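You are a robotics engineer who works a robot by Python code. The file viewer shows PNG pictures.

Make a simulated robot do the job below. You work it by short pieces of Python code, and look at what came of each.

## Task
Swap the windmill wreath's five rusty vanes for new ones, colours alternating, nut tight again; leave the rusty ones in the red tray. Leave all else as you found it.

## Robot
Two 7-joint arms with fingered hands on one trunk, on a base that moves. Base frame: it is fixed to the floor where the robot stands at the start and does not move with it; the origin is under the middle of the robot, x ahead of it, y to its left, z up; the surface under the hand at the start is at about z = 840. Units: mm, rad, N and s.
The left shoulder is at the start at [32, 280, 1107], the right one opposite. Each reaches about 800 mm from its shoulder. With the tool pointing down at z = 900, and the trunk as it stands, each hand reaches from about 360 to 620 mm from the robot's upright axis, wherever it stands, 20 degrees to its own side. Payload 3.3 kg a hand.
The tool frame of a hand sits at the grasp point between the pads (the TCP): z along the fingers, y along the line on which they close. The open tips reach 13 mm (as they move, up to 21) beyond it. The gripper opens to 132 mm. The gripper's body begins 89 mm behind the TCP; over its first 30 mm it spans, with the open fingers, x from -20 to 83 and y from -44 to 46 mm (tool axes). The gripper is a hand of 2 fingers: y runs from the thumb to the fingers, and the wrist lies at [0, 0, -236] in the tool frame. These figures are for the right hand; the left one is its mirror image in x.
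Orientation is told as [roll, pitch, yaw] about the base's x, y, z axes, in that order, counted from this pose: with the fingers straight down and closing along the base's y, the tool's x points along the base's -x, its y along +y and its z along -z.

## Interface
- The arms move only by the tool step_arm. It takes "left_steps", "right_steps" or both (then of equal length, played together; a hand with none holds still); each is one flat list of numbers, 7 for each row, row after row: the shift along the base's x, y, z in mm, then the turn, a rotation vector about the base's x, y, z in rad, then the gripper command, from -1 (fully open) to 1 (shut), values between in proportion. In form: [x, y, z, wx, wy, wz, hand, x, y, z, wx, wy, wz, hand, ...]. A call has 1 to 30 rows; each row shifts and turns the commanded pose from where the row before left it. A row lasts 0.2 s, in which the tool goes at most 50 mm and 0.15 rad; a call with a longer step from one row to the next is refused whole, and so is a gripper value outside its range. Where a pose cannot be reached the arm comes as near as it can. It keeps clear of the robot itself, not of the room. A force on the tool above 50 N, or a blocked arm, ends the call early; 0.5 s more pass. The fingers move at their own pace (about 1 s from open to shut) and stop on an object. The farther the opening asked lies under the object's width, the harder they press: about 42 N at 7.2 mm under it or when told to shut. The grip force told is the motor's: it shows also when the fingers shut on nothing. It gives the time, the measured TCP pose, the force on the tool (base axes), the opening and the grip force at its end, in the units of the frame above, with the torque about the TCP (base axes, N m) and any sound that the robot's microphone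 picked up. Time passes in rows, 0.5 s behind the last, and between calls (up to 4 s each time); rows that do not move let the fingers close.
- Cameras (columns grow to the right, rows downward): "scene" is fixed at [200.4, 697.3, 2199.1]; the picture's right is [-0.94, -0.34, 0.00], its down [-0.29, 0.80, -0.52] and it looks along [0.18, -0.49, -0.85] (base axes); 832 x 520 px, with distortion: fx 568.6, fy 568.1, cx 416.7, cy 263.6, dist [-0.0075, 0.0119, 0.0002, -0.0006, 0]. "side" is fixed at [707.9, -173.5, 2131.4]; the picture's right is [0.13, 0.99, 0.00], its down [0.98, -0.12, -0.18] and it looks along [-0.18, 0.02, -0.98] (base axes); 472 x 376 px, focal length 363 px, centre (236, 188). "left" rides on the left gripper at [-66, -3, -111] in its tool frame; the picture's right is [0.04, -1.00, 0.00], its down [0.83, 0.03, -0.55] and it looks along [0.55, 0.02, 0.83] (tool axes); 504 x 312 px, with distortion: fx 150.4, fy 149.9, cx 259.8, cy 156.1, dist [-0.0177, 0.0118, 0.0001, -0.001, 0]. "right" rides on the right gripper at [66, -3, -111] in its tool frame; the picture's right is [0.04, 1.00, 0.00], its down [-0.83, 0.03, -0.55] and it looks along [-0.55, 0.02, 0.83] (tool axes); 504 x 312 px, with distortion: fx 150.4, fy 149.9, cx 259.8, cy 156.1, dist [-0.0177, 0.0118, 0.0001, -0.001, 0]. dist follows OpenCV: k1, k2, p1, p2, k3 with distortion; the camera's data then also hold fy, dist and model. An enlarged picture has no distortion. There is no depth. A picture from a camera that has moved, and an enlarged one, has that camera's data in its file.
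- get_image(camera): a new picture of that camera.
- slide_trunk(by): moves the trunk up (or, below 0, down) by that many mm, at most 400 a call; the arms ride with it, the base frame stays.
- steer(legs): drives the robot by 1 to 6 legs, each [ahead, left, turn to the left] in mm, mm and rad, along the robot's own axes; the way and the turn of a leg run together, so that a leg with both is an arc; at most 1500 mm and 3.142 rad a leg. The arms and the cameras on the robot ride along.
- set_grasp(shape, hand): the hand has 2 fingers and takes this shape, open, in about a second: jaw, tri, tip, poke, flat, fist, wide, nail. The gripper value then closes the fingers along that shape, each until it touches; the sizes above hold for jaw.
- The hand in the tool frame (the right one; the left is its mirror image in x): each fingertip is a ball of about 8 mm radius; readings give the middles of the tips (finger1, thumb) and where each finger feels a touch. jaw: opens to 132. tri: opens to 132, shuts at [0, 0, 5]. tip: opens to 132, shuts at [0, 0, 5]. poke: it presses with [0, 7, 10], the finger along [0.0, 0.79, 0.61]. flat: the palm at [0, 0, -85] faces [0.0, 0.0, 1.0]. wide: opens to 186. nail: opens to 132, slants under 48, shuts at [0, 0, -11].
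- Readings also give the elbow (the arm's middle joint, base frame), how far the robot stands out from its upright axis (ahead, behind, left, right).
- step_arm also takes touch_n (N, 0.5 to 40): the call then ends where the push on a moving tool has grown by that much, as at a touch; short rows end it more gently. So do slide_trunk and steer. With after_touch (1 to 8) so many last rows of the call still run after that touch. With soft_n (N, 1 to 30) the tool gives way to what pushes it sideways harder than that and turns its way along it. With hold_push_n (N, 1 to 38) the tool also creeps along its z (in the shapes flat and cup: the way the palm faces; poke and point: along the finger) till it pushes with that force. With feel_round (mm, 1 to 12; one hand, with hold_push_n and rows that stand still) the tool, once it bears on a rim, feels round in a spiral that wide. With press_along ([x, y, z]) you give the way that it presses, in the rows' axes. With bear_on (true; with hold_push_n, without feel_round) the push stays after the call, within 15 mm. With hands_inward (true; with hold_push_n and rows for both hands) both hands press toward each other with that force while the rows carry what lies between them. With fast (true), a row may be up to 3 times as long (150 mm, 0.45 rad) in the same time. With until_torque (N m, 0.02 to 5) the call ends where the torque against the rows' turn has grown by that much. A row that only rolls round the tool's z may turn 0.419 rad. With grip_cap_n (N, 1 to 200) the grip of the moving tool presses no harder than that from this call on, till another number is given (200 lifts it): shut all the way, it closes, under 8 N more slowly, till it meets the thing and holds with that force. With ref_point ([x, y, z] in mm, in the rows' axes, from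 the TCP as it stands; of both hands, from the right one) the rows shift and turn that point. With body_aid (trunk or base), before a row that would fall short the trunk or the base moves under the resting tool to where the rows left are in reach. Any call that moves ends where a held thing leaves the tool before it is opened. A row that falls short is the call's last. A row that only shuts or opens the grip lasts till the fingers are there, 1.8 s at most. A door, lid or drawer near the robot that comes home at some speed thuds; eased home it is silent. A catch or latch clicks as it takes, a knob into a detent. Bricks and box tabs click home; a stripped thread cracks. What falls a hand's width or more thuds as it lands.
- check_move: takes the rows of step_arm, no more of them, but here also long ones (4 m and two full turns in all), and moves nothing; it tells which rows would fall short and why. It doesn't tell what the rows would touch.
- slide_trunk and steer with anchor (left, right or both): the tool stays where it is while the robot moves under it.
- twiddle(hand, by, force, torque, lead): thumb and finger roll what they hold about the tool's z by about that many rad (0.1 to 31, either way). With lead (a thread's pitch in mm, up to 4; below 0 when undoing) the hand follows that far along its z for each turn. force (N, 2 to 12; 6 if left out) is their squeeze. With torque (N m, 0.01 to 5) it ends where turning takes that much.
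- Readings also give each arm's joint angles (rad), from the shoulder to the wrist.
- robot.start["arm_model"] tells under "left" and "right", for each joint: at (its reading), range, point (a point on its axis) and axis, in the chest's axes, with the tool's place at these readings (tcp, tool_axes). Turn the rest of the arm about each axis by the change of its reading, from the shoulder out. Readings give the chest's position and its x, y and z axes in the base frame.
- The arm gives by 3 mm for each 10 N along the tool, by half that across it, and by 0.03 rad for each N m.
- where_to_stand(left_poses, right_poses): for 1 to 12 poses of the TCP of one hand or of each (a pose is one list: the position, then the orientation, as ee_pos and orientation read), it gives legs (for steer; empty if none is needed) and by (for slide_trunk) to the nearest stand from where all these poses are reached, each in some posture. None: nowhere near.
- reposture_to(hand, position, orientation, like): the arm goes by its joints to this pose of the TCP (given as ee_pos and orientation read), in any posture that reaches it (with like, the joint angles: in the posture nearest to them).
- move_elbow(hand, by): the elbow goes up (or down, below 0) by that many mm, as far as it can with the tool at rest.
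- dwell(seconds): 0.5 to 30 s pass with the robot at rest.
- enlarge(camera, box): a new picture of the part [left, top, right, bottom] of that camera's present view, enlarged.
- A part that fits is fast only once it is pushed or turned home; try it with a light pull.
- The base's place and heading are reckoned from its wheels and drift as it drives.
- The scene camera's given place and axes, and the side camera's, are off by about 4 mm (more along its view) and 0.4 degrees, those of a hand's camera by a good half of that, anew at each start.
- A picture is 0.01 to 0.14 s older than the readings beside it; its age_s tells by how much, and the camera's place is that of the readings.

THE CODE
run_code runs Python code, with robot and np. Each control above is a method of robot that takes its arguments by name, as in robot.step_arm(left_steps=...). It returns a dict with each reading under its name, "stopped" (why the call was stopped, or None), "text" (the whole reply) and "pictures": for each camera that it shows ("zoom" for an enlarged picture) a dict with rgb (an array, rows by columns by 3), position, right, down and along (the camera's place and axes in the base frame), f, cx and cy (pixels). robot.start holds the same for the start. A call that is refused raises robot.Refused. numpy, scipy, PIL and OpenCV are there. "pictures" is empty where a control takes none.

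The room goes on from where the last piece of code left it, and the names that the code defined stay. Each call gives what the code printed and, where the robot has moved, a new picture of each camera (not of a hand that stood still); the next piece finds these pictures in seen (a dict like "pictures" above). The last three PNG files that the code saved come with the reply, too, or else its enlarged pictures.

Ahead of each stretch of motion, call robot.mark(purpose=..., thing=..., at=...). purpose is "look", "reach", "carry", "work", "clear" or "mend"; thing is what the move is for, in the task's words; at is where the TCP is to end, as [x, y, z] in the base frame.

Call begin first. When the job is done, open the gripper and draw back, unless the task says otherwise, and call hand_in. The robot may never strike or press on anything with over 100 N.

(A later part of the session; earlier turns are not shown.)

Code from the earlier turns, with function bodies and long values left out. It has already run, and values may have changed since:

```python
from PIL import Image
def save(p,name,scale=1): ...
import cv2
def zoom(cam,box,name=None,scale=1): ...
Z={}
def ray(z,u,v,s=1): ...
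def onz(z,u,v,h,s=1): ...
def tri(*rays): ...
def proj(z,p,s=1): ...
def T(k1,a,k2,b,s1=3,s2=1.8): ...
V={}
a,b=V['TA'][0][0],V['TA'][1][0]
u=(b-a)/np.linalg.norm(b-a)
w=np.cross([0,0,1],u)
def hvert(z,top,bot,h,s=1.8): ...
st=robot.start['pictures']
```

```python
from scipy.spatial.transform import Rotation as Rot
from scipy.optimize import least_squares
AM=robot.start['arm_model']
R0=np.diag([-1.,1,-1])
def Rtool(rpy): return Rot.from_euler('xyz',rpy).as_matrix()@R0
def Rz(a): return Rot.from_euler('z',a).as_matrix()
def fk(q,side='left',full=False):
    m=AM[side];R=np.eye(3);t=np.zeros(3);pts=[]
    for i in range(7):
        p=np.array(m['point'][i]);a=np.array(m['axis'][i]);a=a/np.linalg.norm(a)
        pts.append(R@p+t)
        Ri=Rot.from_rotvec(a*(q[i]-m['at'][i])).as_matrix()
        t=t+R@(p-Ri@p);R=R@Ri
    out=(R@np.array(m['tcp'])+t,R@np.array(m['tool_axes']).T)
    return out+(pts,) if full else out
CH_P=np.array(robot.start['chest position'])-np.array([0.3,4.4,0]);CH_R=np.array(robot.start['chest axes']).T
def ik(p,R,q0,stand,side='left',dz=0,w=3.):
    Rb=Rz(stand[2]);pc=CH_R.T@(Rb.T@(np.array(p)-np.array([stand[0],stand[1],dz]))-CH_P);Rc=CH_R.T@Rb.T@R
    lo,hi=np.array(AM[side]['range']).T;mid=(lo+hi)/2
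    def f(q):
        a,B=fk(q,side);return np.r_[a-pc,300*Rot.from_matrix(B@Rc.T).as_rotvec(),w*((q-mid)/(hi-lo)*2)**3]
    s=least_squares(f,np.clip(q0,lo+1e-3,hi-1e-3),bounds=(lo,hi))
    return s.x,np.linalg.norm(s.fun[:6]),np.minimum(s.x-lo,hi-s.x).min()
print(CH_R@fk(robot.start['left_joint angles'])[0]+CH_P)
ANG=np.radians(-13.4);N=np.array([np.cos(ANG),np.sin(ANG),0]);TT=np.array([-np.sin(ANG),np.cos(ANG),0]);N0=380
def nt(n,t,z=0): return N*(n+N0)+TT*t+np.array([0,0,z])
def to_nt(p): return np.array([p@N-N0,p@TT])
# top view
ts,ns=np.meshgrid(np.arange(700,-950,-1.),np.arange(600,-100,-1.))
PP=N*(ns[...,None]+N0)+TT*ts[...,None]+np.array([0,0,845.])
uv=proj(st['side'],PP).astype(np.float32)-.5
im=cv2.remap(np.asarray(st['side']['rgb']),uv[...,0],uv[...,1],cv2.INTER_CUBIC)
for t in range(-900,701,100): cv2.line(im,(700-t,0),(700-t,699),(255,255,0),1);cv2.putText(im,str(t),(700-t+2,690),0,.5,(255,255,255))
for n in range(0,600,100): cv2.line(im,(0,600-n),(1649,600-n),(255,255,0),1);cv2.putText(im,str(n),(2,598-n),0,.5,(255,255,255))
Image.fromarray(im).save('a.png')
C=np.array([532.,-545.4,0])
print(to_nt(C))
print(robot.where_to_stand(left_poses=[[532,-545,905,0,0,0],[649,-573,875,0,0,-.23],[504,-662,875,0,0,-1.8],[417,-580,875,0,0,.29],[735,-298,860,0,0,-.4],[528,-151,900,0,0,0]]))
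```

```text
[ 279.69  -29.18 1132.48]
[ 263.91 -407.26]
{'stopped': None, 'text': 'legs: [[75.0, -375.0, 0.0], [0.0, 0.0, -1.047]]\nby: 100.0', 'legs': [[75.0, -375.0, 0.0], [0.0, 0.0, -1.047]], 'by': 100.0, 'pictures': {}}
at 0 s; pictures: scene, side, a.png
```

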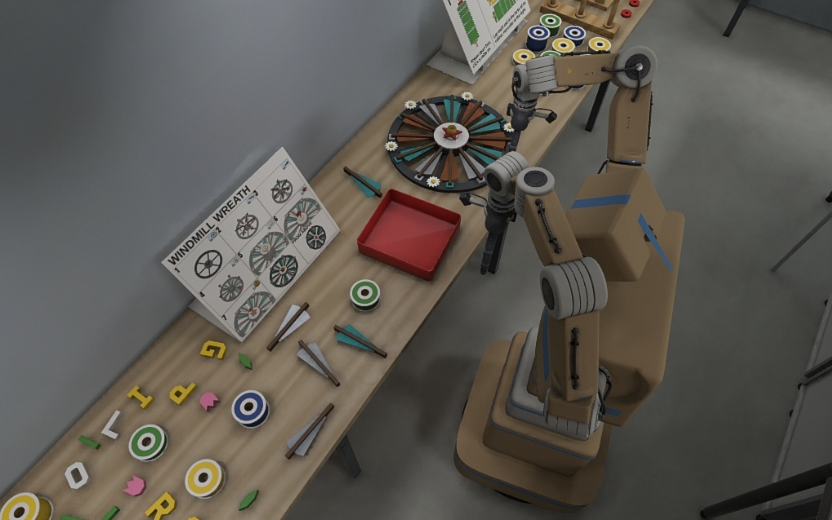

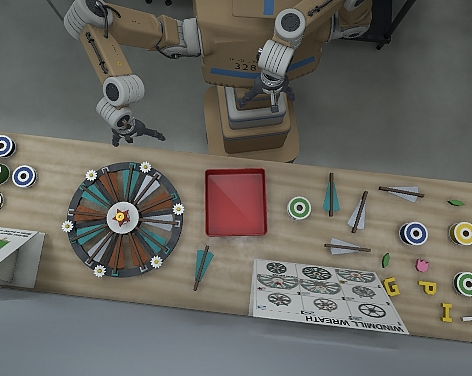

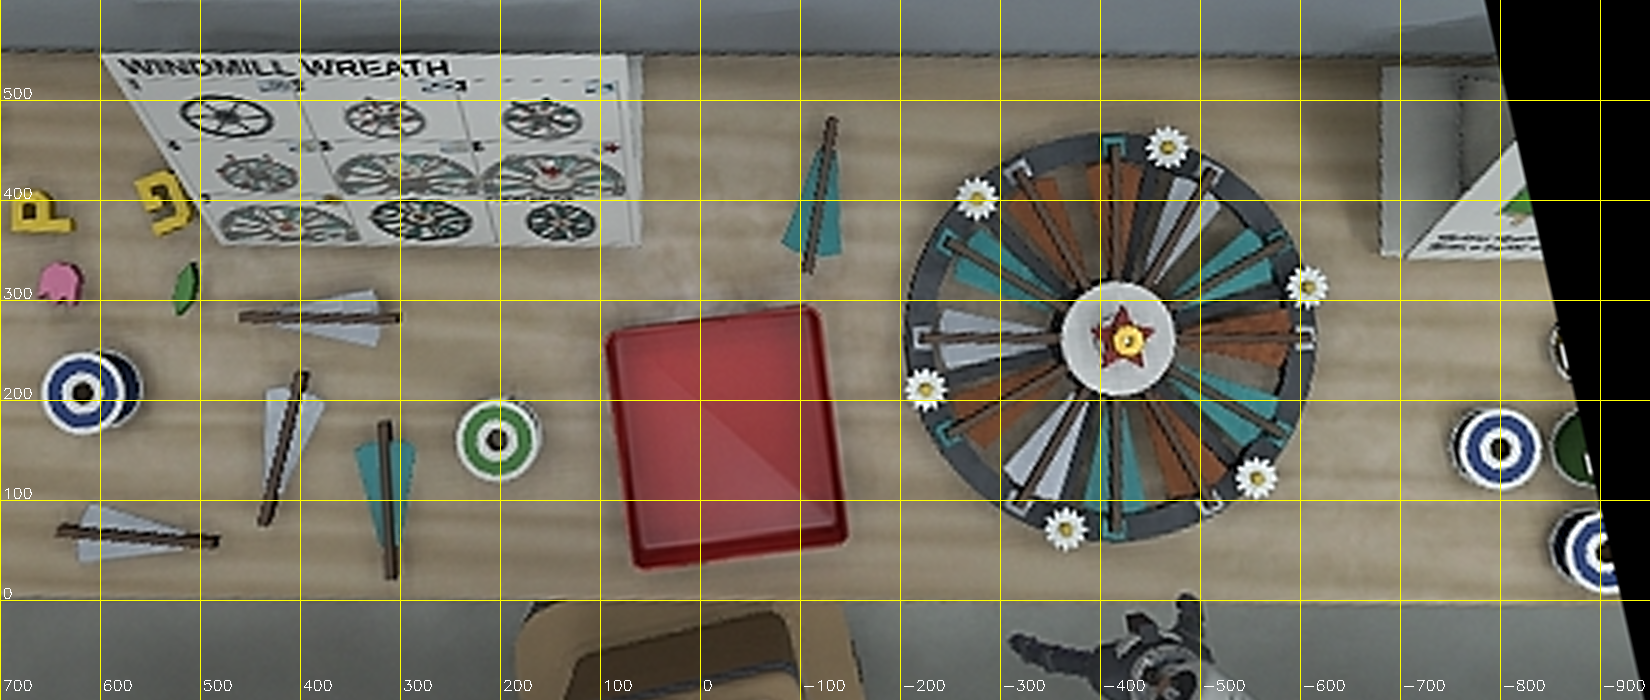

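```python
def pol(r,a,z=0,c=None):
    c=C if c is None else c
    return np.array([c[0]+r*np.cos(np.radians(a)),c[1]+r*np.sin(np.radians(a)),z])
qL=np.array(robot.start['left_joint angles'])
tg={'hub':(pol(0,0,905),-38),'hubhi':(pol(0,0,960),-38),'p107':(pol(115,106.7,875),106.7-180),'p17':(pol(115,16.7,875),16.7),'p-13':(pol(115,-13.3,875),-13.3),'p-103':(pol(115,-103.3,875),-103.3),'p-163':(pol(115,-163.3,875),16.7),'p-13hi':(pol(115,-13.3,930),-13.3),
'TA':(np.array([733,-297,857.]),-22.8),'tray':(nt(170,-30,900),-10),'disc':(nt(130,-670,860),-60),'star':(nt(55,-590,855),-60),'nut':(nt(70,-215,855),-30)}
for (n_,t_,h_,dz) in [(-278,-502,-25,0),(-278,-502,-25,100),(-290,-470,-35,60),(-300,-480,-30,60)]:
    s=nt(n_,t_);stand=(s[0],s[1],ANG+np.radians(h_));print('stand',np.round(stand,2),dz)
    for k,(p,y) in tg.items():
        q,e,m=ik(p,Rtool([0,0,np.radians(y)]),np.array([2.5,0,-2,1.2,-.5,1,-1]),stand,dz=dz)
        print('  ',k,q,round(e,1),round(m,2))
```

```text
stand [ -17.11 -511.97   -0.67] 0
   hub [ 2.25  0.5  -2.32  1.51 -1.19  0.56 -2.23] 0.0 0.24
   hubhi [ 2.39  0.43 -2.41  1.45 -1.21  0.73 -2.27] 0.1 0.16
   p107 [ 2.35  0.92 -2.31  1.97 -1.28  0.33 -2.81] 0.1 0.18
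   p17 [ 2.    0.37 -2.54  0.78 -1.2   0.82 -1.78] 0.1 0.02
   p-13 [ 1.9   0.19 -2.57  0.53 -1.23  0.92 -2.31] 13.0 0.0
   p-103 [ 2.2   0.09 -2.57  1.31 -0.76  0.75 -3.  ] 7.1 0.0
   p-163 [ 2.2   0.45 -2.13  1.9  -1.14  0.39 -0.79] 0.0 0.33
   p-13hi [ 2.02  0.19 -2.57  0.58 -1.33  0.94 -2.37] 22.0 0.0
   TA [ 1.93  0.75 -2.57  0.55 -1.22  0.75 -3.  ] 32.8 0.0
   tray [ 2.38  1.3  -2.57  1.12 -1.47  0.3  -2.92] 106.4 0.0
   disc [ 2.06 -0.29 -2.21  1.09 -1.05  0.71 -2.08] 0.1 0.12
   star [ 2.13 -0.   -1.99  1.81 -1.05  0.39 -1.7 ] 0.0 0.4
   nut [ 2.73  1.32 -2.57  2.51 -1.47  0.25 -1.92] 25.3 0.0
stand [ -17.11 -511.97   -0.67] 100
   hub [ 1.96  0.56 -2.2   1.49 -1.14  0.32 -2.22] 0.0 0.32
   hubhi [ 2.13  0.54 -2.26  1.52 -1.17  0.44 -2.21] 0.0 0.3
   p107 [ 1.96  0.96 -2.19  1.91 -1.19  0.07 -2.85] 0.0 0.15
   p17 [ 1.74  0.4  -2.34  0.68 -1.15  0.61 -1.81] 0.1 0.23
   p-13 [ 1.67  0.18 -2.57  0.44 -1.02  0.87 -2.2 ] 8.1 0.0
   p-103 [ 1.96  0.09 -2.57  1.25 -0.7   0.58 -3.  ] 6.0 0.0
   p-163 [ 1.89  0.46 -2.1   1.83 -1.11  0.12 -0.84] 0.0 0.35
   p-13hi [ 1.8   0.18 -2.57  0.49 -1.14  0.9  -2.26] 9.0 0.0
   TA [ 1.58  0.69 -2.57  0.32 -0.95  0.9  -2.88] 24.5 0.0
   tray [-0.05  2.11 -0.73  1.79 -0.65  0.37 -2.43] 0.0 0.45
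   disc [ 1.77 -0.31 -2.19  0.95 -1.08  0.48 -2.18] 0.1 0.1
   star [ 1.82 -0.03 -2.04  1.71 -1.08  0.13 -1.79] 0.0 0.37
   nut [ 1.47  1.5  -1.69  2.48 -1.41 -0.22 -2.03] 0.2 0.03
stand [ -21.37 -478.06   -0.84] 60
   hub [ 2.13  0.75 -2.26  1.66 -1.22  0.33 -2.12] 0.0 0.25
   hubhi [ 2.31  0.7  -2.33  1.65 -1.25  0.48 -2.13] 0.0 0.21
   p107 [ 2.17  1.17 -2.23  2.08 -1.34  0.11 -2.73] 0.1 0.12
   p17 [ 1.93  0.71 -2.28  1.02 -1.24  0.45 -1.7 ] 0.0 0.22
   p-13 [ 1.85  0.44 -2.45  0.73 -1.15  0.71 -2.18] 0.1 0.12
   p-103 [ 2.07  0.29 -2.53  1.37 -0.82  0.57 -3.  ] 0.1 0.0
   p-163 [ 2.04  0.62 -2.13  1.98 -1.15  0.18 -0.7 ] 0.0 0.31
   p-13hi [ 1.98  0.41 -2.57  0.74 -1.2   0.83 -2.2 ] 0.2 0.0
   TA [ 1.76  0.91 -2.57  0.45 -1.15  0.81 -3.  ] 8.8 0.0
   tray [ 2.28  1.48 -2.57  0.97 -1.47  0.28 -3.  ] 115.1 0.0
   disc [ 1.89 -0.12 -2.17  1.13 -1.09  0.49 -2.05] 0.1 0.28
   star [ 1.95  0.1  -2.05  1.82 -1.07  0.2  -1.64] 0.0 0.4
   nut [ 2.43  1.53 -2.57  2.51 -1.47 -0.08 -1.86] 39.3 0.0
stand [ -33.42 -485.47   -0.76] 60
   hub [ 2.09  0.6  -2.27  1.48 -1.18  0.41 -2.22] 0.0 0.28
   hubhi [ 2.24  0.56 -2.34  1.47 -1.21  0.55 -2.23] 0.0 0.22
   p107 [ 2.13  1.01 -2.25  1.93 -1.26  0.16 -2.81] 0.1 0.19
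   p17 [ 1.84  0.45 -2.43  0.69 -1.18  0.7  -1.79] 0.1 0.13
   p-13 [ 1.76  0.25 -2.57  0.46 -1.11  0.89 -2.24] 11.5 0.0
   p-103 [ 2.05  0.16 -2.57  1.26 -0.76  0.63 -3.  ] 9.9 0.0
   p-163 [ 2.02  0.52 -2.13  1.84 -1.14  0.23 -0.81] 0.0 0.33
   p-13hi [ 1.88  0.26 -2.57  0.51 -1.23  0.91 -2.31] 15.9 0.0
   TA [ 1.7   0.77 -2.57  0.35 -1.1   0.87 -2.97] 25.7 0.0
   tray [ 2.38  1.44 -2.57  1.15 -1.47  0.21 -2.89] 82.2 0.0
   disc [ 1.87 -0.25 -2.25  0.96 -1.06  0.61 -2.15] 0.1 0.15
   star [ 1.94  0.04 -2.05  1.73 -1.07  0.24 -1.76] 0.0 0.4
   nut [ 2.51  1.5  -2.57  2.51 -1.47 -0.04 -1.93] 11.5 0.0
at 0 s; pictures: none, as the robot has not moved
```

```python
import time
_ax={s:[np.array(a)/np.linalg.norm(a) for a in AM[s]['axis']] for s in AM}
def _rod(a,t):
    K=np.array([[0,-a[2],a[1]],[a[2],0,-a[0]],[-a[1],a[0],0]]);return np.eye(3)+np.sin(t)*K+(1-np.cos(t))*K@K
def fkj(q,side='left'):
    m=AM[side];R=np.eye(3);t=np.zeros(3);pts=[];axs=[]
    for i in range(7):
        p=np.array(m['point'][i]);a=_ax[side][i]
        pts.append(R@p+t);axs.append(R@a)
        Ri=_rod(a,q[i]-m['at'][i]);t=t+R@(p-Ri@p);R=R@Ri
    x=R@np.array(m['tcp'])+t;pts=np.array(pts);axs=np.array(axs)
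    return x,R@np.array(m['tool_axes']).T,np.r_[np.cross(axs,x-pts).T,300*axs.T],pts
def ik2(p,R,q0,stand=(0,0,0),side='left',dz=0,free7=False,it=40):
    Rb=Rz(stand[2]);pc=CH_R.T@(Rb.T@(np.array(p)-np.array([stand[0],stand[1],dz]))-CH_P);Rc=CH_R.T@Rb.T@R
    lo,hi=np.array(AM[side]['range']).T.copy()
    if free7: lo[6]=-20;hi[6]=20
    q=np.array(q0,float)
    for k in range(it):
        x,B,J,_=fkj(q,side);E=Rc@B.T
        e=np.r_[pc-x,300*Rot.from_matrix(E).as_rotvec()]
        g=np.maximum(0,.5-(q-lo))-np.maximum(0,.5-(hi-q))
        W=np.ones(7)
        for rep in range(2):
            Jw=J*W;Ji=Jw.T@np.linalg.inv(Jw@Jw.T+100*np.eye(6))
            dq=W*(Ji@e+(np.eye(7)-Ji@Jw)@g*.5)
            W=W*~(((q<=lo+1e-6)&(dq<0))|((q>=hi-1e-6)&(dq>0)))
        dq*=min(1,.3/max(np.abs(dq).max(),1e-9));q=np.clip(q+dq,lo,hi)
    return q,np.linalg.norm(e),np.minimum(q-lo,hi-q).min()
t0=time.time()
for dz in (0,100,180):
    print('dz',dz,' rows x, cols y=',list(range(-100,801,100)))
    for x in range(600,99,-100):
        row=''
        for y in range(-100,801,100):
            c=''
            for q0 in ([2,.5,-2.2,1.5,-1.1,.3,-2],[-.05,2.2,-.7,1.8,-.65,.37,-2.4]):
                q,e,m=ik2([x,y,890],Rtool([0,0,0]),q0,dz=dz,free7=True,it=25)
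                c+=(('A' if q[1]<1.57 else 'B')+'%d'%min(9,int(m*20))) if e<3 else '..'
            row+=c+'  '
        print(x,row)
print(time.time()-t0)
```

```text
dz 0  rows x, cols y= [-100, 0, 100, 200, 300, 400, 500, 600, 700, 800]
600 ....  ....  ....  ....  ....  ....  ....  ....  ....  ....  
500 ....  ....  A3..  A5..  A4..  A3..  ....  ....  ....  ....  
400 ....  A2..  A8..  A7..  A5B0  A3B3  A0B4  A0B3  ..B0  ....  
300 ....  A4..  A8..  A4..  A3B3  A0B5  ..B7  ..B7  ..B6  ....  
200 ....  A3..  A1..  ....  ....  ....  ..B4  ..B7  ..B7  ..B9  
100 ....  A0..  ....  ....  ....  ....  ..B0  B4B4  B7B6  B9B9  
dz 100  rows x, cols y= [-100, 0, 100, 200, 300, 400, 500, 600, 700, 800]
600 ....  ....  ....  ....  ....  ....  ....  ....  ....  ....  
500 ....  ....  A4..  A6..  A6..  A5..  A0..  ....  ....  ....  
400 ....  A2..  A8..  A8..  A6B0  A5B3  A4B4  A3B2  ....  ....  
300 ....  A3..  A9..  A5..  A4B2  A3B6  A1B9  A1B9  A2B5  ....  
200 ....  A1..  A2..  ....  ....  ....  B3B5  B5B9  B0B9  ..B0  
100 ....  ....  ....  ....  ....  ....  B1B1  B8B7  B8B9  B9B9  
dz 180  rows x, cols y= [-100, 0, 100, 200, 300, 400, 500, 600, 700, 800]
600 ....  ....  ....  ....  ....  ....  ....  ....  ....  ....  
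500 ....  ....  A2..  A7..  A7..  A7..  ....  ....  ....  ....  
400 ....  A1..  A8..  A8..  A8..  A7B0  A7B0  A7..  ....  ....  
300 ....  A2..  A8..  A8..  A7..  A7B2  A6B4  A7B4  A7..  ....  
200 ....  A0..  A5..  A1..  A0..  A3B2  B5B8  B6B9  A7B9  ....  
100 ....  ....  A0..  ....  ....  ....  B4B4  B9B9  B8B9  A6..  
4.348609209060669
at 0 s; pictures: none, as the robot has not moved
```

```python
def legclear(stand):
    best=1e9
    for L in ([332,-618],[553,383]):
        p=Rz(stand[2]).T@np.array([L[0]-stand[0],L[1]-stand[1],0]);a=np.abs(p[:2])
        d=np.linalg.norm(np.maximum(a-150,0))-100
        d2=min(np.linalg.norm(np.maximum(a-[280,50],0)),np.linalg.norm(np.maximum(a-[50,280],0)))
        best=min(best,d-30,d2-30)
    return best
tg={'hub':pol(0,0,905),'p107':pol(115,106.7,875),'p17':pol(115,16.7,890),'p-13':pol(115,-13.3,890),'p-103':pol(115,-103.3,890),'p-163':pol(115,-163.3,890),
'TA':np.array([733,-297,870.]),'tray':nt(180,-80,880),'disc':nt(130,-660,870),'star':nt(55,-590,860)}
qA=[2,.5,-2.2,1.5,-1.1,.3,-2]
res=[]
for h_ in (-25,-35,-45):
  for n_ in (-240,-275):
    for t_ in (-380,-440,-500):
      s=nt(n_,t_);stand=(s[0],s[1],ANG+np.radians(h_));lc=legclear(stand)
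      if lc<35: continue
      for dz in (150,):
        out=[]
        for k,p in tg.items():
            q,e,m=ik2(p,Rtool([0,0,0]),qA,stand,dz=dz,free7=True,it=25);out.append(round(m,2) if e<3 else -round(e))
        print(h_,n_,t_,dz,round(lc),out)
```

```text
-25 -240 -380 150 47 [np.float64(0.39), np.float64(0.41), np.float64(0.28), -30, -6, np.float64(0.42), np.float64(0.33), np.float64(0.24), -115, -13]
-25 -275 -380 150 78 [np.float64(0.36), np.float64(0.41), -22, -64, -37, np.float64(0.41), -19, np.float64(0.26), -132, -13]
-25 -275 -440 150 57 [np.float64(0.38), np.float64(0.39), np.float64(0.05), -36, np.float64(0.18), np.float64(0.43), -26, np.float64(0.22), -75, np.float64(0.14)]
-25 -275 -500 150 58 [np.float64(0.37), np.float64(0.36), np.float64(0.31), -15, np.float64(0.37), np.float64(0.41), -33, np.float64(0.2), np.float64(0.12), np.float64(0.33)]
-35 -240 -380 150 42 [np.float64(0.39), np.float64(0.37), np.float64(0.36), np.float64(0.32), np.float64(0.37), np.float64(0.43), np.float64(0.35), np.float64(0.25), -53, np.float64(0.12)]
-35 -240 -440 150 36 [np.float64(0.36), np.float64(0.32), np.float64(0.35), np.float64(0.35), np.float64(0.4), np.float64(0.41), np.float64(0.34), np.float64(0.39), np.float64(0.16), np.float64(0.3)]
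-35 -275 -380 150 76 [np.float64(0.38), np.float64(0.37), np.float64(0.33), -10, np.float64(0.31), np.float64(0.42), np.float64(0.34), np.float64(0.21), -25, np.float64(0.16)]
-35 -275 -440 150 64 [np.float64(0.36), np.float64(0.34), np.float64(0.34), np.float64(0.31), np.float64(0.38), np.float64(0.41), np.float64(0.25), np.float64(0.32), np.float64(0.15), np.float64(0.36)]
-45 -240 -380 150 53 [np.float64(0.35), np.float64(0.27), np.float64(0.34), np.float64(0.35), np.float64(0.39), np.float64(0.41), np.float64(0.31), np.float64(0.21), np.float64(0.19), np.float64(0.34)]
-45 -275 -380 150 77 [np.float64(0.34), np.float64(0.31), np.float64(0.34), np.float64(0.33), np.float64(0.38), np.float64(0.4), np.float64(0.34), np.float64(0.34), np.float64(0.19), np.float64(0.4)]
-45 -275 -440 150 41 [np.float64(0.3), np.float64(0.25), np.float64(0.31), np.float64(0.33), np.float64(0.38), np.float64(0.37), np.float64(0.34), np.float64(0.44), np.float64(0.42), np.float64(0.44)]
at 0 s; pictures: none, as the robot has not moved
```

```python
for u_,v_ in [(773,270),(727,35),(702,513),(805,375),(826,190)]: print('floor obj',onz(st['scene'],u_,v_,0))
for u_,v_ in [(149,2),(168,3),(383,45),(375,25)]: print('floor obj side',onz(st['side'],u_,v_,0))
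def mosaic(cam,box,k):
    # undistorted picture of box, k times enlarged, stitched from enlarged tiles
    W,H={'side':(472,376),'scene':(832,520)}.get(cam,(504,312))
    tw,th=W/k,H/k
    nx=int(np.ceil((box[2]-box[0]-tw)/(tw*.9)-1e-6))+1;ny=int(np.ceil((box[3]-box[1]-th)/(th*.9)-1e-6))+1
    nx=max(nx,1);ny=max(ny,1)
    tiles=[]
    for y in (np.linspace(box[1],box[3]-th,ny) if ny>1 else [(box[1]+box[3]-th)/2]):
        for x in (np.linspace(box[0],box[2]-tw,nx) if nx>1 else [(box[0]+box[2]-tw)/2]):
            tiles.append(zoom(cam,[x,y,x+tw,y+th]))
    f=float(np.median([t['f'] for t in tiles]))
    x0=min(-t['cx']/t['f'] for t in tiles);y0=min(-t['cy']/t['f'] for t in tiles)
    x1=max((t['rgb'].shape[1]-t['cx'])/t['f'] for t in tiles);y1=max((t['rgb'].shape[0]-t['cy'])/t['f'] for t in tiles)
    w,h=int((x1-x0)*f),int((y1-y0)*f);acc=np.zeros((h,w,3),np.float32);ws=np.zeros((h,w),np.float32)
    cx,cy=-x0*f,-y0*f
    for t in tiles:
        s=f/t['f'];M=np.array([[s,0,(.5-t['cx'])*s+cx-.5],[0,s,(.5-t['cy'])*s+cy-.5]])
        hh,ww=t['rgb'].shape[:2]
        wt=np.minimum.outer(np.minimum(np.arange(hh),np.arange(hh)[::-1]),np.minimum(np.arange(ww),np.arange(ww)[::-1])).clip(0,20).astype(np.float32)+1e-3
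        a=cv2.warpAffine(t['rgb'].astype(np.float32),M,(w,h),flags=cv2.INTER_CUBIC,borderMode=cv2.BORDER_REPLICATE);b=cv2.warpAffine(wt,M,(w,h))
        acc+=a*b[...,None];ws+=b
    out=dict(tiles[0]);out.update(rgb=(acc/np.maximum(ws,1e-6)[...,None]).clip(0,255).astype(np.uint8),f=f,cx=cx,cy=cy)
    return out
Z['side0']=mosaic('side',[55,150,195,290],6);save(Z['side0'],'a.png',1.4)
Z['scene0']=mosaic('scene',[378,85,528,200],6);print(Z['scene0']['rgb'].shape,Z['side0']['rgb'].shape)
Z['right0']=mosaic('right',[110,90,320,250],5);save(Z['right0'],'b.png',1.2)
zz=zoom('scene',[560,0,832,300],'c.png',1.5)
```

```text
floor obj [ -864.15 -1072.77     0.  ]
floor obj [ -550.58 -2701.71     0.  ]
floor obj [-658.95   75.12    0.  ]
floor obj [-1002.24  -597.34     0.  ]
floor obj [-1094.   -1641.93     0.  ]
floor obj side [-990.87 -534.06    0.  ]
floor obj side [-967.64 -410.62    0.  ]
floor obj side [-490.28  932.67    0.  ]
floor obj side [-637.    909.54    0.  ]
(684, 897, 3) (835, 836, 3)
at 0 s; pictures: a.png, b.png, c.png
```

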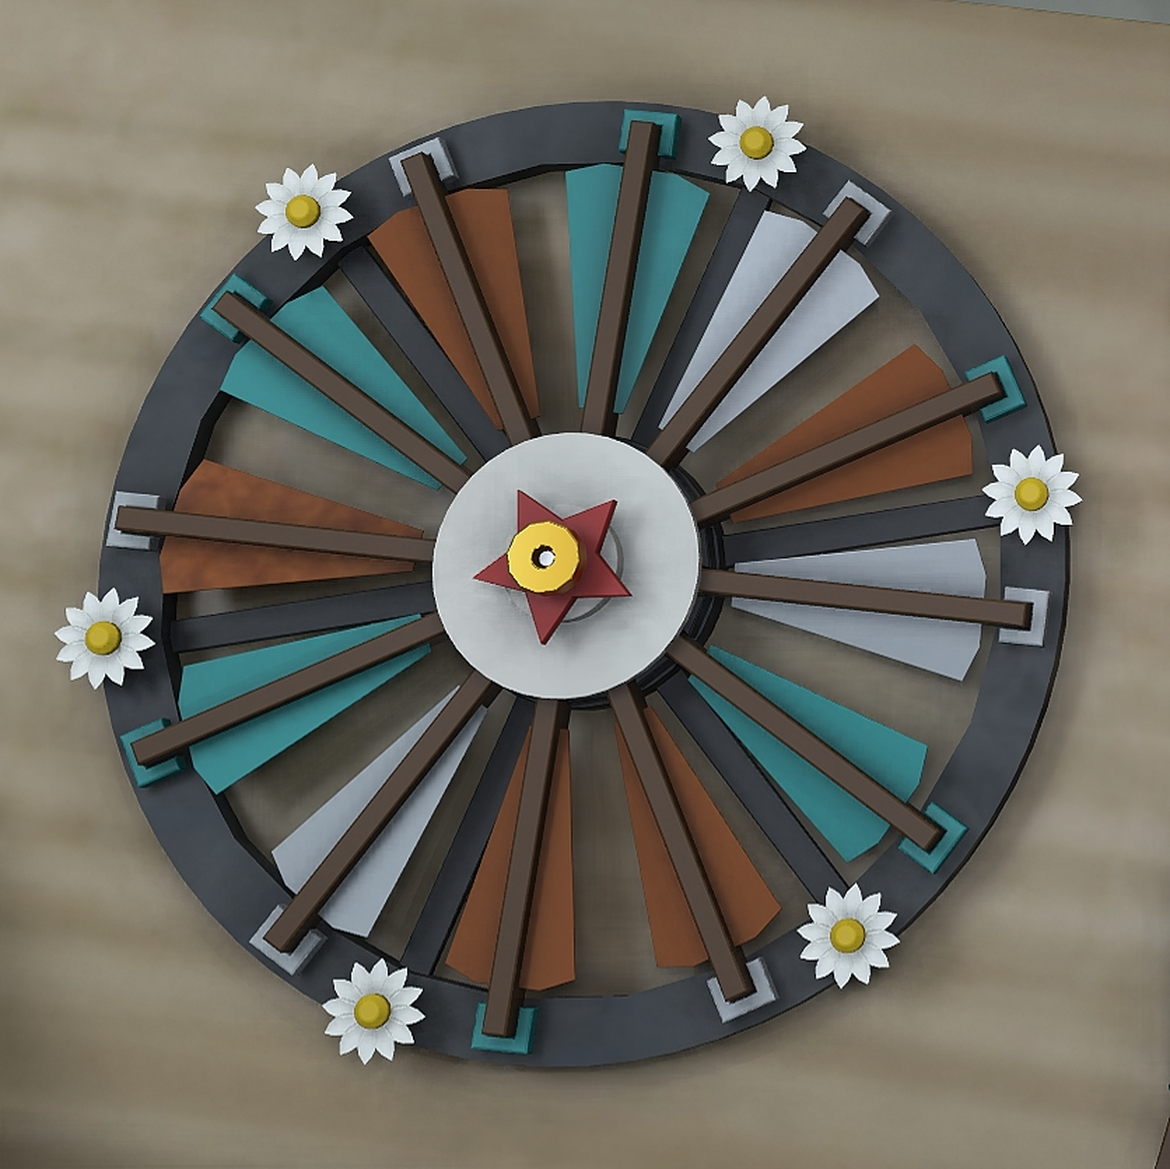

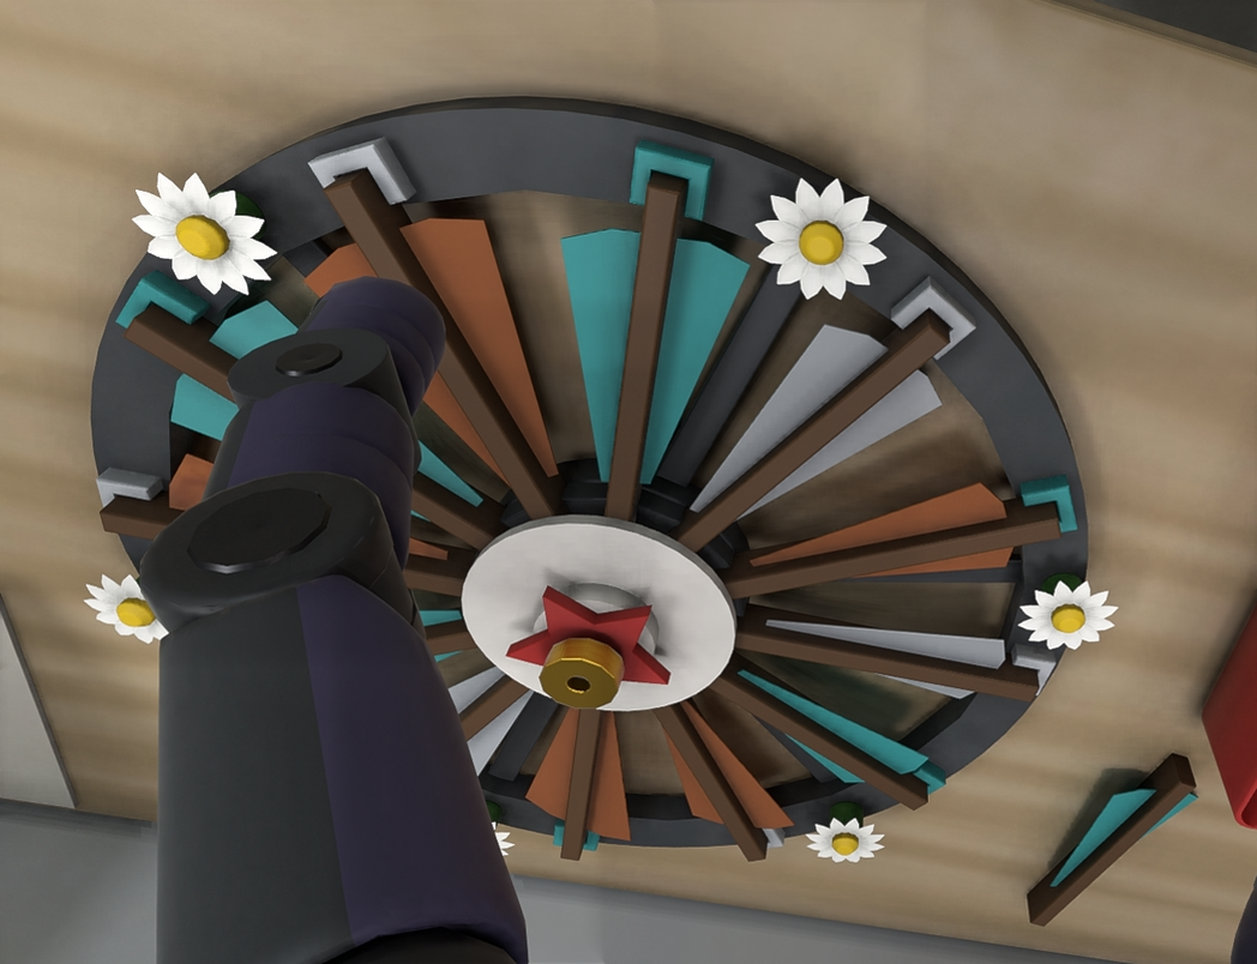

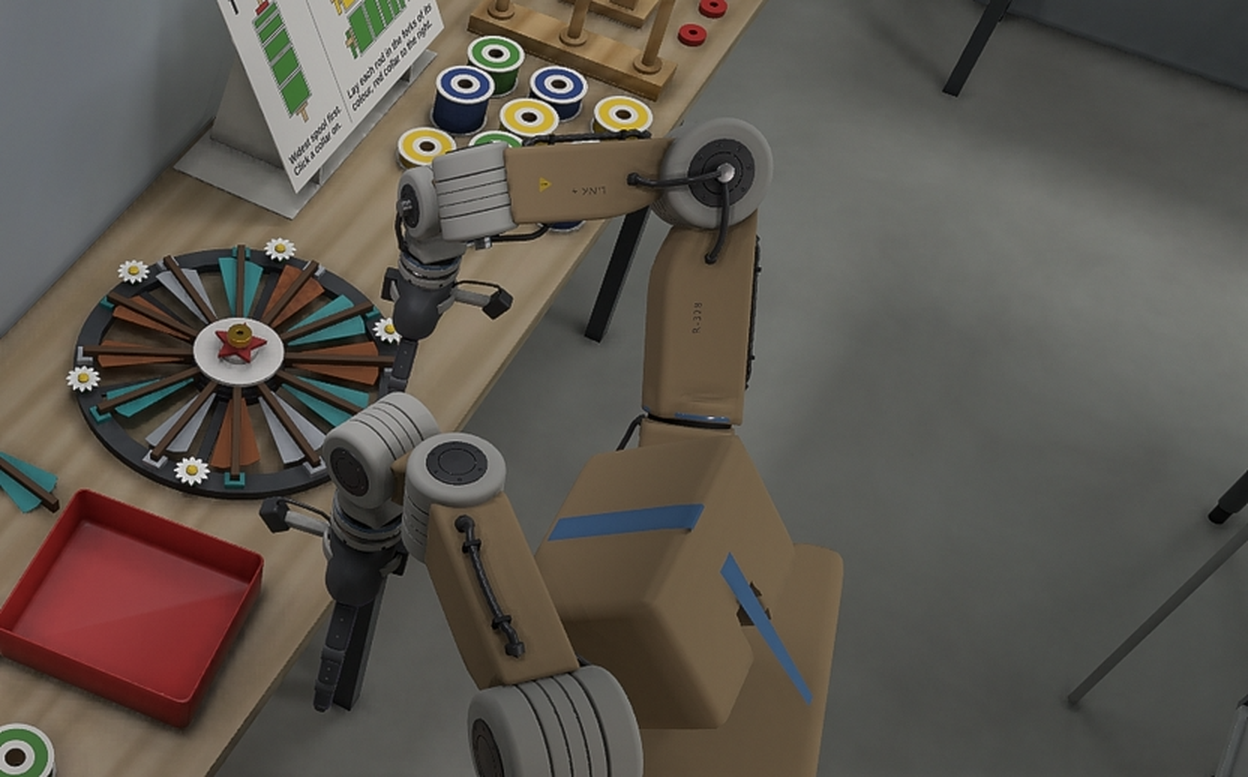

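```python
S={'r':robot.start,'g':-1.0}
def rep(r,hand='left'):
    S['r']=r
    print('t',r.get('clock'),'stop:',r['stopped'],'| pos',r[hand+'_ee_pos'],'ori',np.round(np.degrees(r[hand+'_orientation']),2),'F',r[hand+'_wrist_force'],'T',r[hand+'_torque'],'w',r[hand+'_width'],'gf',r[hand+'_grip_force'])
    extra=[l for l in r['text'].split('\n') if not l.startswith(('left_ee','left_ori','left_wrist','left_torque','left_width','left_grip_f','left_shape','left_joint','left_elbow','right_','clock','trunk travel','stands out','chest','robot x','at ','left_fingertips'))]
    if extra: print('   ',extra)
    return r
def pose(hand='left'):
    r=S['r'];return np.array(r[hand+'_ee_pos'],float),Rtool(r[hand+'_orientation'])
def stand_now(): return np.array(S['r']['robot x, y, heading'],float)
def leg_to(x,y,h):
    s=stand_now();th=h-s[2];d=Rz(-s[2]-th/2)@np.array([x-s[0],y-s[1],0])
    k=1 if abs(th)<1e-6 else (th/2)/np.sin(th/2)
    return [float(d[0]*k),float(d[1]*k),float(th)]
W=nt(-275,-395);WH=ANG+np.radians(-45)
print(W,WH,leg_to(W[0],W[1],WH),legclear((W[0],W[1],WH)))
robot.mark(purpose='reach',thing='nut of the windmill wreath',at=[532,-545,906])
rep(robot.slide_trunk(by=150))
r=rep(robot.steer(legs=[leg_to(W[0],W[1],WH)]))
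print(r['text'])
```

```text
[  10.6  -408.58    0.  ] -1.0192722831646885 [219.86291886991762, -371.3411053232062, -1.0192722831646885] 67.27535436805542
t 2.4 stop: None | pos [283.6, -28.1, 1279.1] ori [0.23 0.23 0.  ] F [0.1, -0.7, -0.1] T [0.02, -0.04, -0.03] w 131.8 gf 0.1
t 5.5 stop: None | pos [129.5, -671.6, 1279.7] ori [  0.     0.11 -59.36] F [-0.3, 0.4, 0.2] T [0.0, 0.03, -0.02] w 131.8 gf 0.0
clock: 5.5
left_ee_pos: [129.5, -671.6, 1279.7]
left_orientation: [0.0, 0.002, -1.036]
left_wrist_force: [-0.3, 0.4, 0.2]
left_torque: [0.0, 0.03, -0.02]
left_width: 131.8
left_grip_force: 0.0
left_shape: jaw
left_fingertips: [[0.0, 73.7, 5.9], [0.1, -75.4, 5.0]]
left_joint angles: [2.913, -0.269, -2.244, 1.328, -0.218, 1.45, -0.86]
left_elbow: [218.8, -413.2, 1521.7]
right_ee_pos: [-201.8, -910.2, 1175.2]
right_orientation: [-0.001, 0.002, -1.035]
right_wrist_force: [0.6, 1.0, -1.0]
right_torque: [0.02, 0.0, -0.03]
right_width: 132.1
right_grip_force: 0.1
right_shape: jaw
right_fingertips: [[-0.2, 74.2, 5.1], [0.2, -73.3, 5.1]]
right_joint angles: [-0.169, 2.51, 0.253, 1.857, -1.178, 0.852, 0.682]
right_elbow: [-331.9, -722.9, 1486.5]
trunk travel left (down, up): [-539.0, 222.0]
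robot x, y, heading: [7.3, -413.4, -1.031]
stands out: [374.0, 311.0, 343.0, 521.0]
chest position: [8.7, -420.2, 1258.1]
chest axes: [[0.5101, -0.86, -0.0145], [0.8601, 0.5101, 0.0012], [0.0064, -0.0131, 0.9999]]
at 5 s; pictures: scene, right, left, side
```

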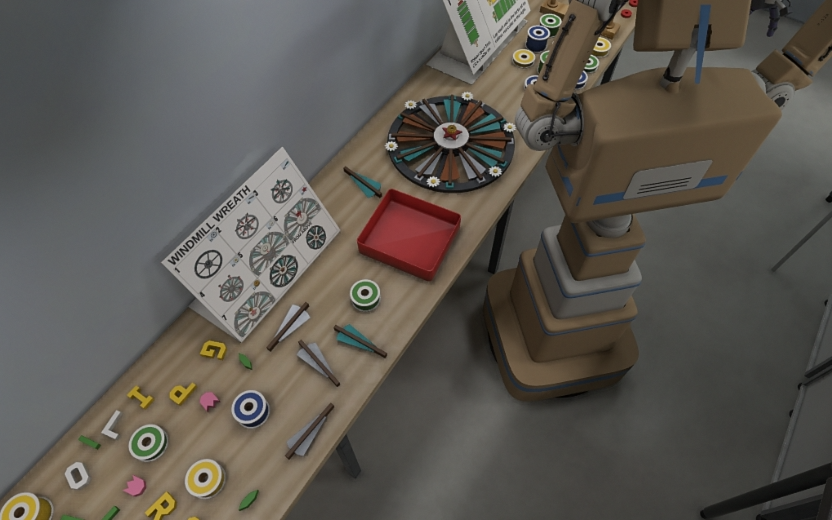

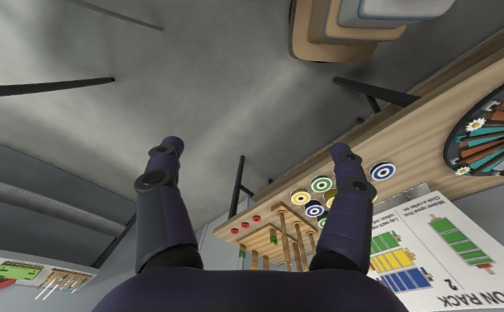

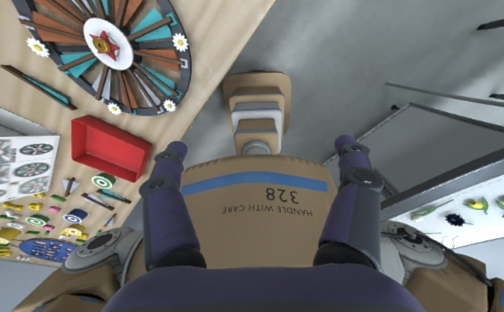

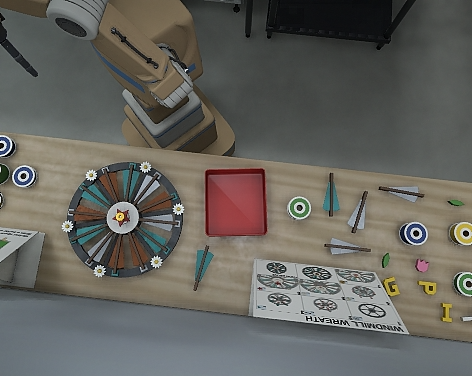

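```python
def gval(w): return float(np.clip(1-w/66.,-1,1))
def Ryaw(deg): return Rtool([0,0,np.radians(deg)])
def yaw_now(): return np.degrees(S['r']['left_orientation'][2])
def plan(pts,R=None,w=None,v=42.,wr=.13,start=None,dyaw=None,corner=25.,turn=(0,1),gspan=(0,1),nmin=1,ease=True):
    """rows along a polyline with rounded corners; turn and finger opening run on the way"""
    p0,Rs=start if start is not None else pose()
    Pn=[p0]+[np.array(p,float) for p in pts];path=[Pn[0]]
    for i in range(1,len(Pn)-1):
        a,b,c=Pn[i-1],Pn[i],Pn[i+1];la,lc=np.linalg.norm(a-b),np.linalg.norm(c-b)
        A=b+(a-b)/max(la,1e-9)*min(corner,la*.5);B=b+(c-b)/max(lc,1e-9)*min(corner,lc*.5)
        for s in np.linspace(0,1,9): path.append((1-s)**2*A+2*s*(1-s)*b+s*s*B)
    path.append(Pn[-1]);path=np.array(path);L=np.r_[0,np.cumsum(np.linalg.norm(np.diff(path,axis=0),axis=1))]
    R=Rs if R is None else R
    if dyaw is None: dy=0.;rv=Rot.from_matrix(R@Rs.T).as_rotvec()
    else:
        dy=np.radians(dyaw);rv=Rot.from_matrix(Rz(-dy)@R@Rs.T).as_rotvec();dy+=rv[2];rv=Rot.from_matrix(Rz(-dy)@R@Rs.T).as_rotvec()
    g0=S['g'];g1=g0 if w is None else gval(w)
    for n in range(nmin,200):
        wt=np.ones(n)
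        if ease and n>=4: wt[0]=wt[-1]=.4;wt[1]=wt[-2]=min(wt[1],.8) if n>=6 else 1
        u=np.r_[0,np.cumsum(wt)]/wt.sum()
        X=np.stack([np.interp(u*L[-1],L,path[:,k]) for k in range(3)],1) if L[-1]>1e-9 else np.tile(p0,(n+1,1))
        f=np.clip((u-turn[0])/(turn[1]-turn[0]),0,1)
        Rr=[Rz(dy*x)@Rot.from_rotvec(rv*x).as_matrix() for x in f]
        dr=np.array([Rot.from_matrix(Rr[i+1]@Rr[i].T).as_rotvec() for i in range(n)]);dx=np.diff(X,axis=0)
        if np.linalg.norm(dx,axis=1).max()<=v and np.linalg.norm(dr,axis=1).max()<=wr: break
    gg=g0+(g1-g0)*np.clip((u[1:]-gspan[0])/(gspan[1]-gspan[0]),0,1)
    return np.c_[dx,dr,gg]
def check(rows):
    t=robot.check_move(left_steps=[float(x) for x in np.ravel(rows[:30])])['text'];print('check',len(rows),t);return t
def run(rows,**kw):
    rows=np.asarray(rows,float)
    for i in range(0,len(rows),30):
        r=robot.step_arm(left_steps=[float(x) for x in rows[i:i+30].ravel()],**kw);S['g']=float(rows[i:i+30][-1,6]);rep(r)
        if r['stopped']: break
    return r
rows=plan([[400,-560,1120],[532,-545,1010],[532,-545,960]],Ryaw(-13.3),w=52,corner=80)
print(rows);check(rows)
```

```text
[[ 13.31   5.49  -7.86  -0.    -0.     0.02  -0.96]
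 [ 26.62  10.98 -15.72  -0.    -0.     0.05  -0.89]
 [ 33.28  13.73 -19.65  -0.    -0.     0.06  -0.8 ]
 [ 33.28  13.73 -19.65  -0.    -0.     0.06  -0.71]
 [ 33.28  13.73 -19.65  -0.    -0.     0.06  -0.62]
 [ 33.28  13.73 -19.65  -0.    -0.     0.06  -0.53]
 [ 33.28  13.72 -19.66  -0.    -0.     0.06  -0.44]
 [ 33.19  12.41 -20.63  -0.    -0.     0.06  -0.35]
 [ 32.87   9.82 -22.45  -0.    -0.     0.06  -0.26]
 [ 32.36   7.16 -24.13  -0.    -0.     0.06  -0.17]
 [ 31.69   4.59 -25.61  -0.    -0.     0.06  -0.08]
 [ 30.65   3.48 -27.01  -0.    -0.     0.06   0.01]
 [ 26.87   3.05 -30.73  -0.    -0.     0.06   0.1 ]
 [  8.56   0.97 -30.92  -0.    -0.     0.05   0.18]
 [  0.     0.   -16.4   -0.    -0.     0.02   0.21]]
check 15 every row is in reach
left fingertips at the last pose, as now bent (base frame): [[548.0, -472.0, 956.0], [514.0, -617.0, 956.0]]
at 5 s; pictures: scene, side
```

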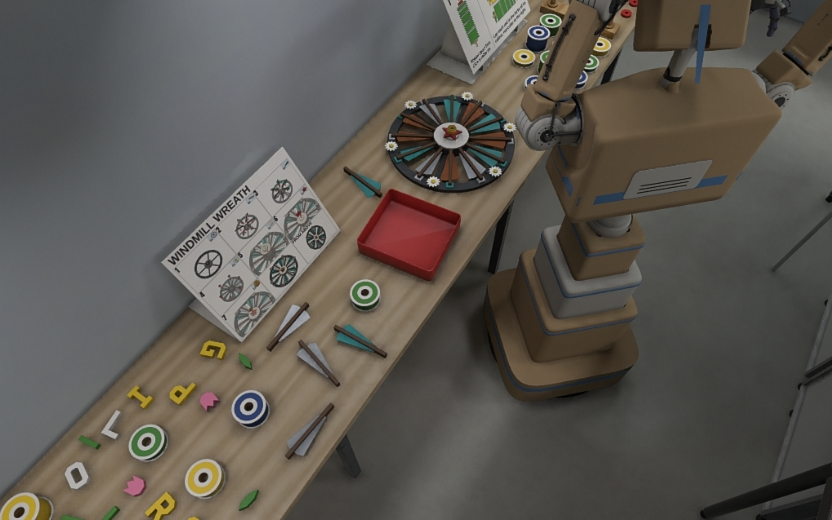

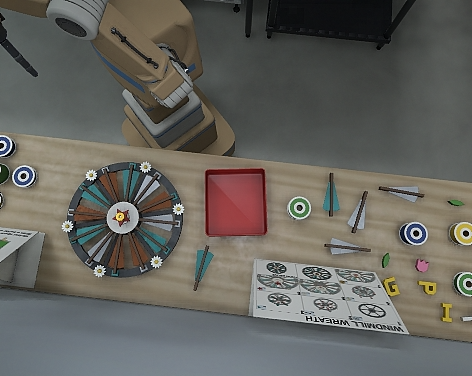

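```python
def hshot(box=(90,20,430,270),k=3.5):
    z=mosaic('left',list(box),k);z['tcp'],z['R']=pose();return z
H={}
H['h0']=hshot((15,0,200,125),6)
robot.mark(purpose='reach',thing='nut of the windmill wreath',at=[532,-545,906])
rep(robot.set_grasp(shape='tip',hand='left'));S['g']=-1
r=run(plan([[400,-560,1120],[532,-545,1010],[532,-545,955]],Ryaw(-13.3),w=52,corner=80))
print(r['left_fingertips'],r['left_joint angles'])
H['h1']=hshot((60,0,460,280),3.5);save(H['h1'],'a.png');print(H['h1']['rgb'].shape)
```

```text
t 6.4 stop: None | pos [127.7, -672.6, 1278.7] ori [  0.11   0.11 -59.36] F [0.0, 0.1, 0.2] T [0.0, 0.0, -0.01] w 131.8 gf 0.1
t 10.4 stop: None | pos [534.1, -543.5, 958.0] ori [  0.06  -0.06 -13.01] F [0.7, 0.1, 0.0] T [0.0, -0.01, 0.01] w 51.5 gf 0.0
    ["left joints allow a turn about the tool's z of: [1.571, -4.538]"]
[[0.5, 34.3, 4.5], [-0.3, -34.0, 5.9]] [2.025, 0.881, -2.229, 1.801, -1.21, 0.197, -1.471]
(982, 1391, 3)
at 10 s; pictures: scene, left, side, a.png
```

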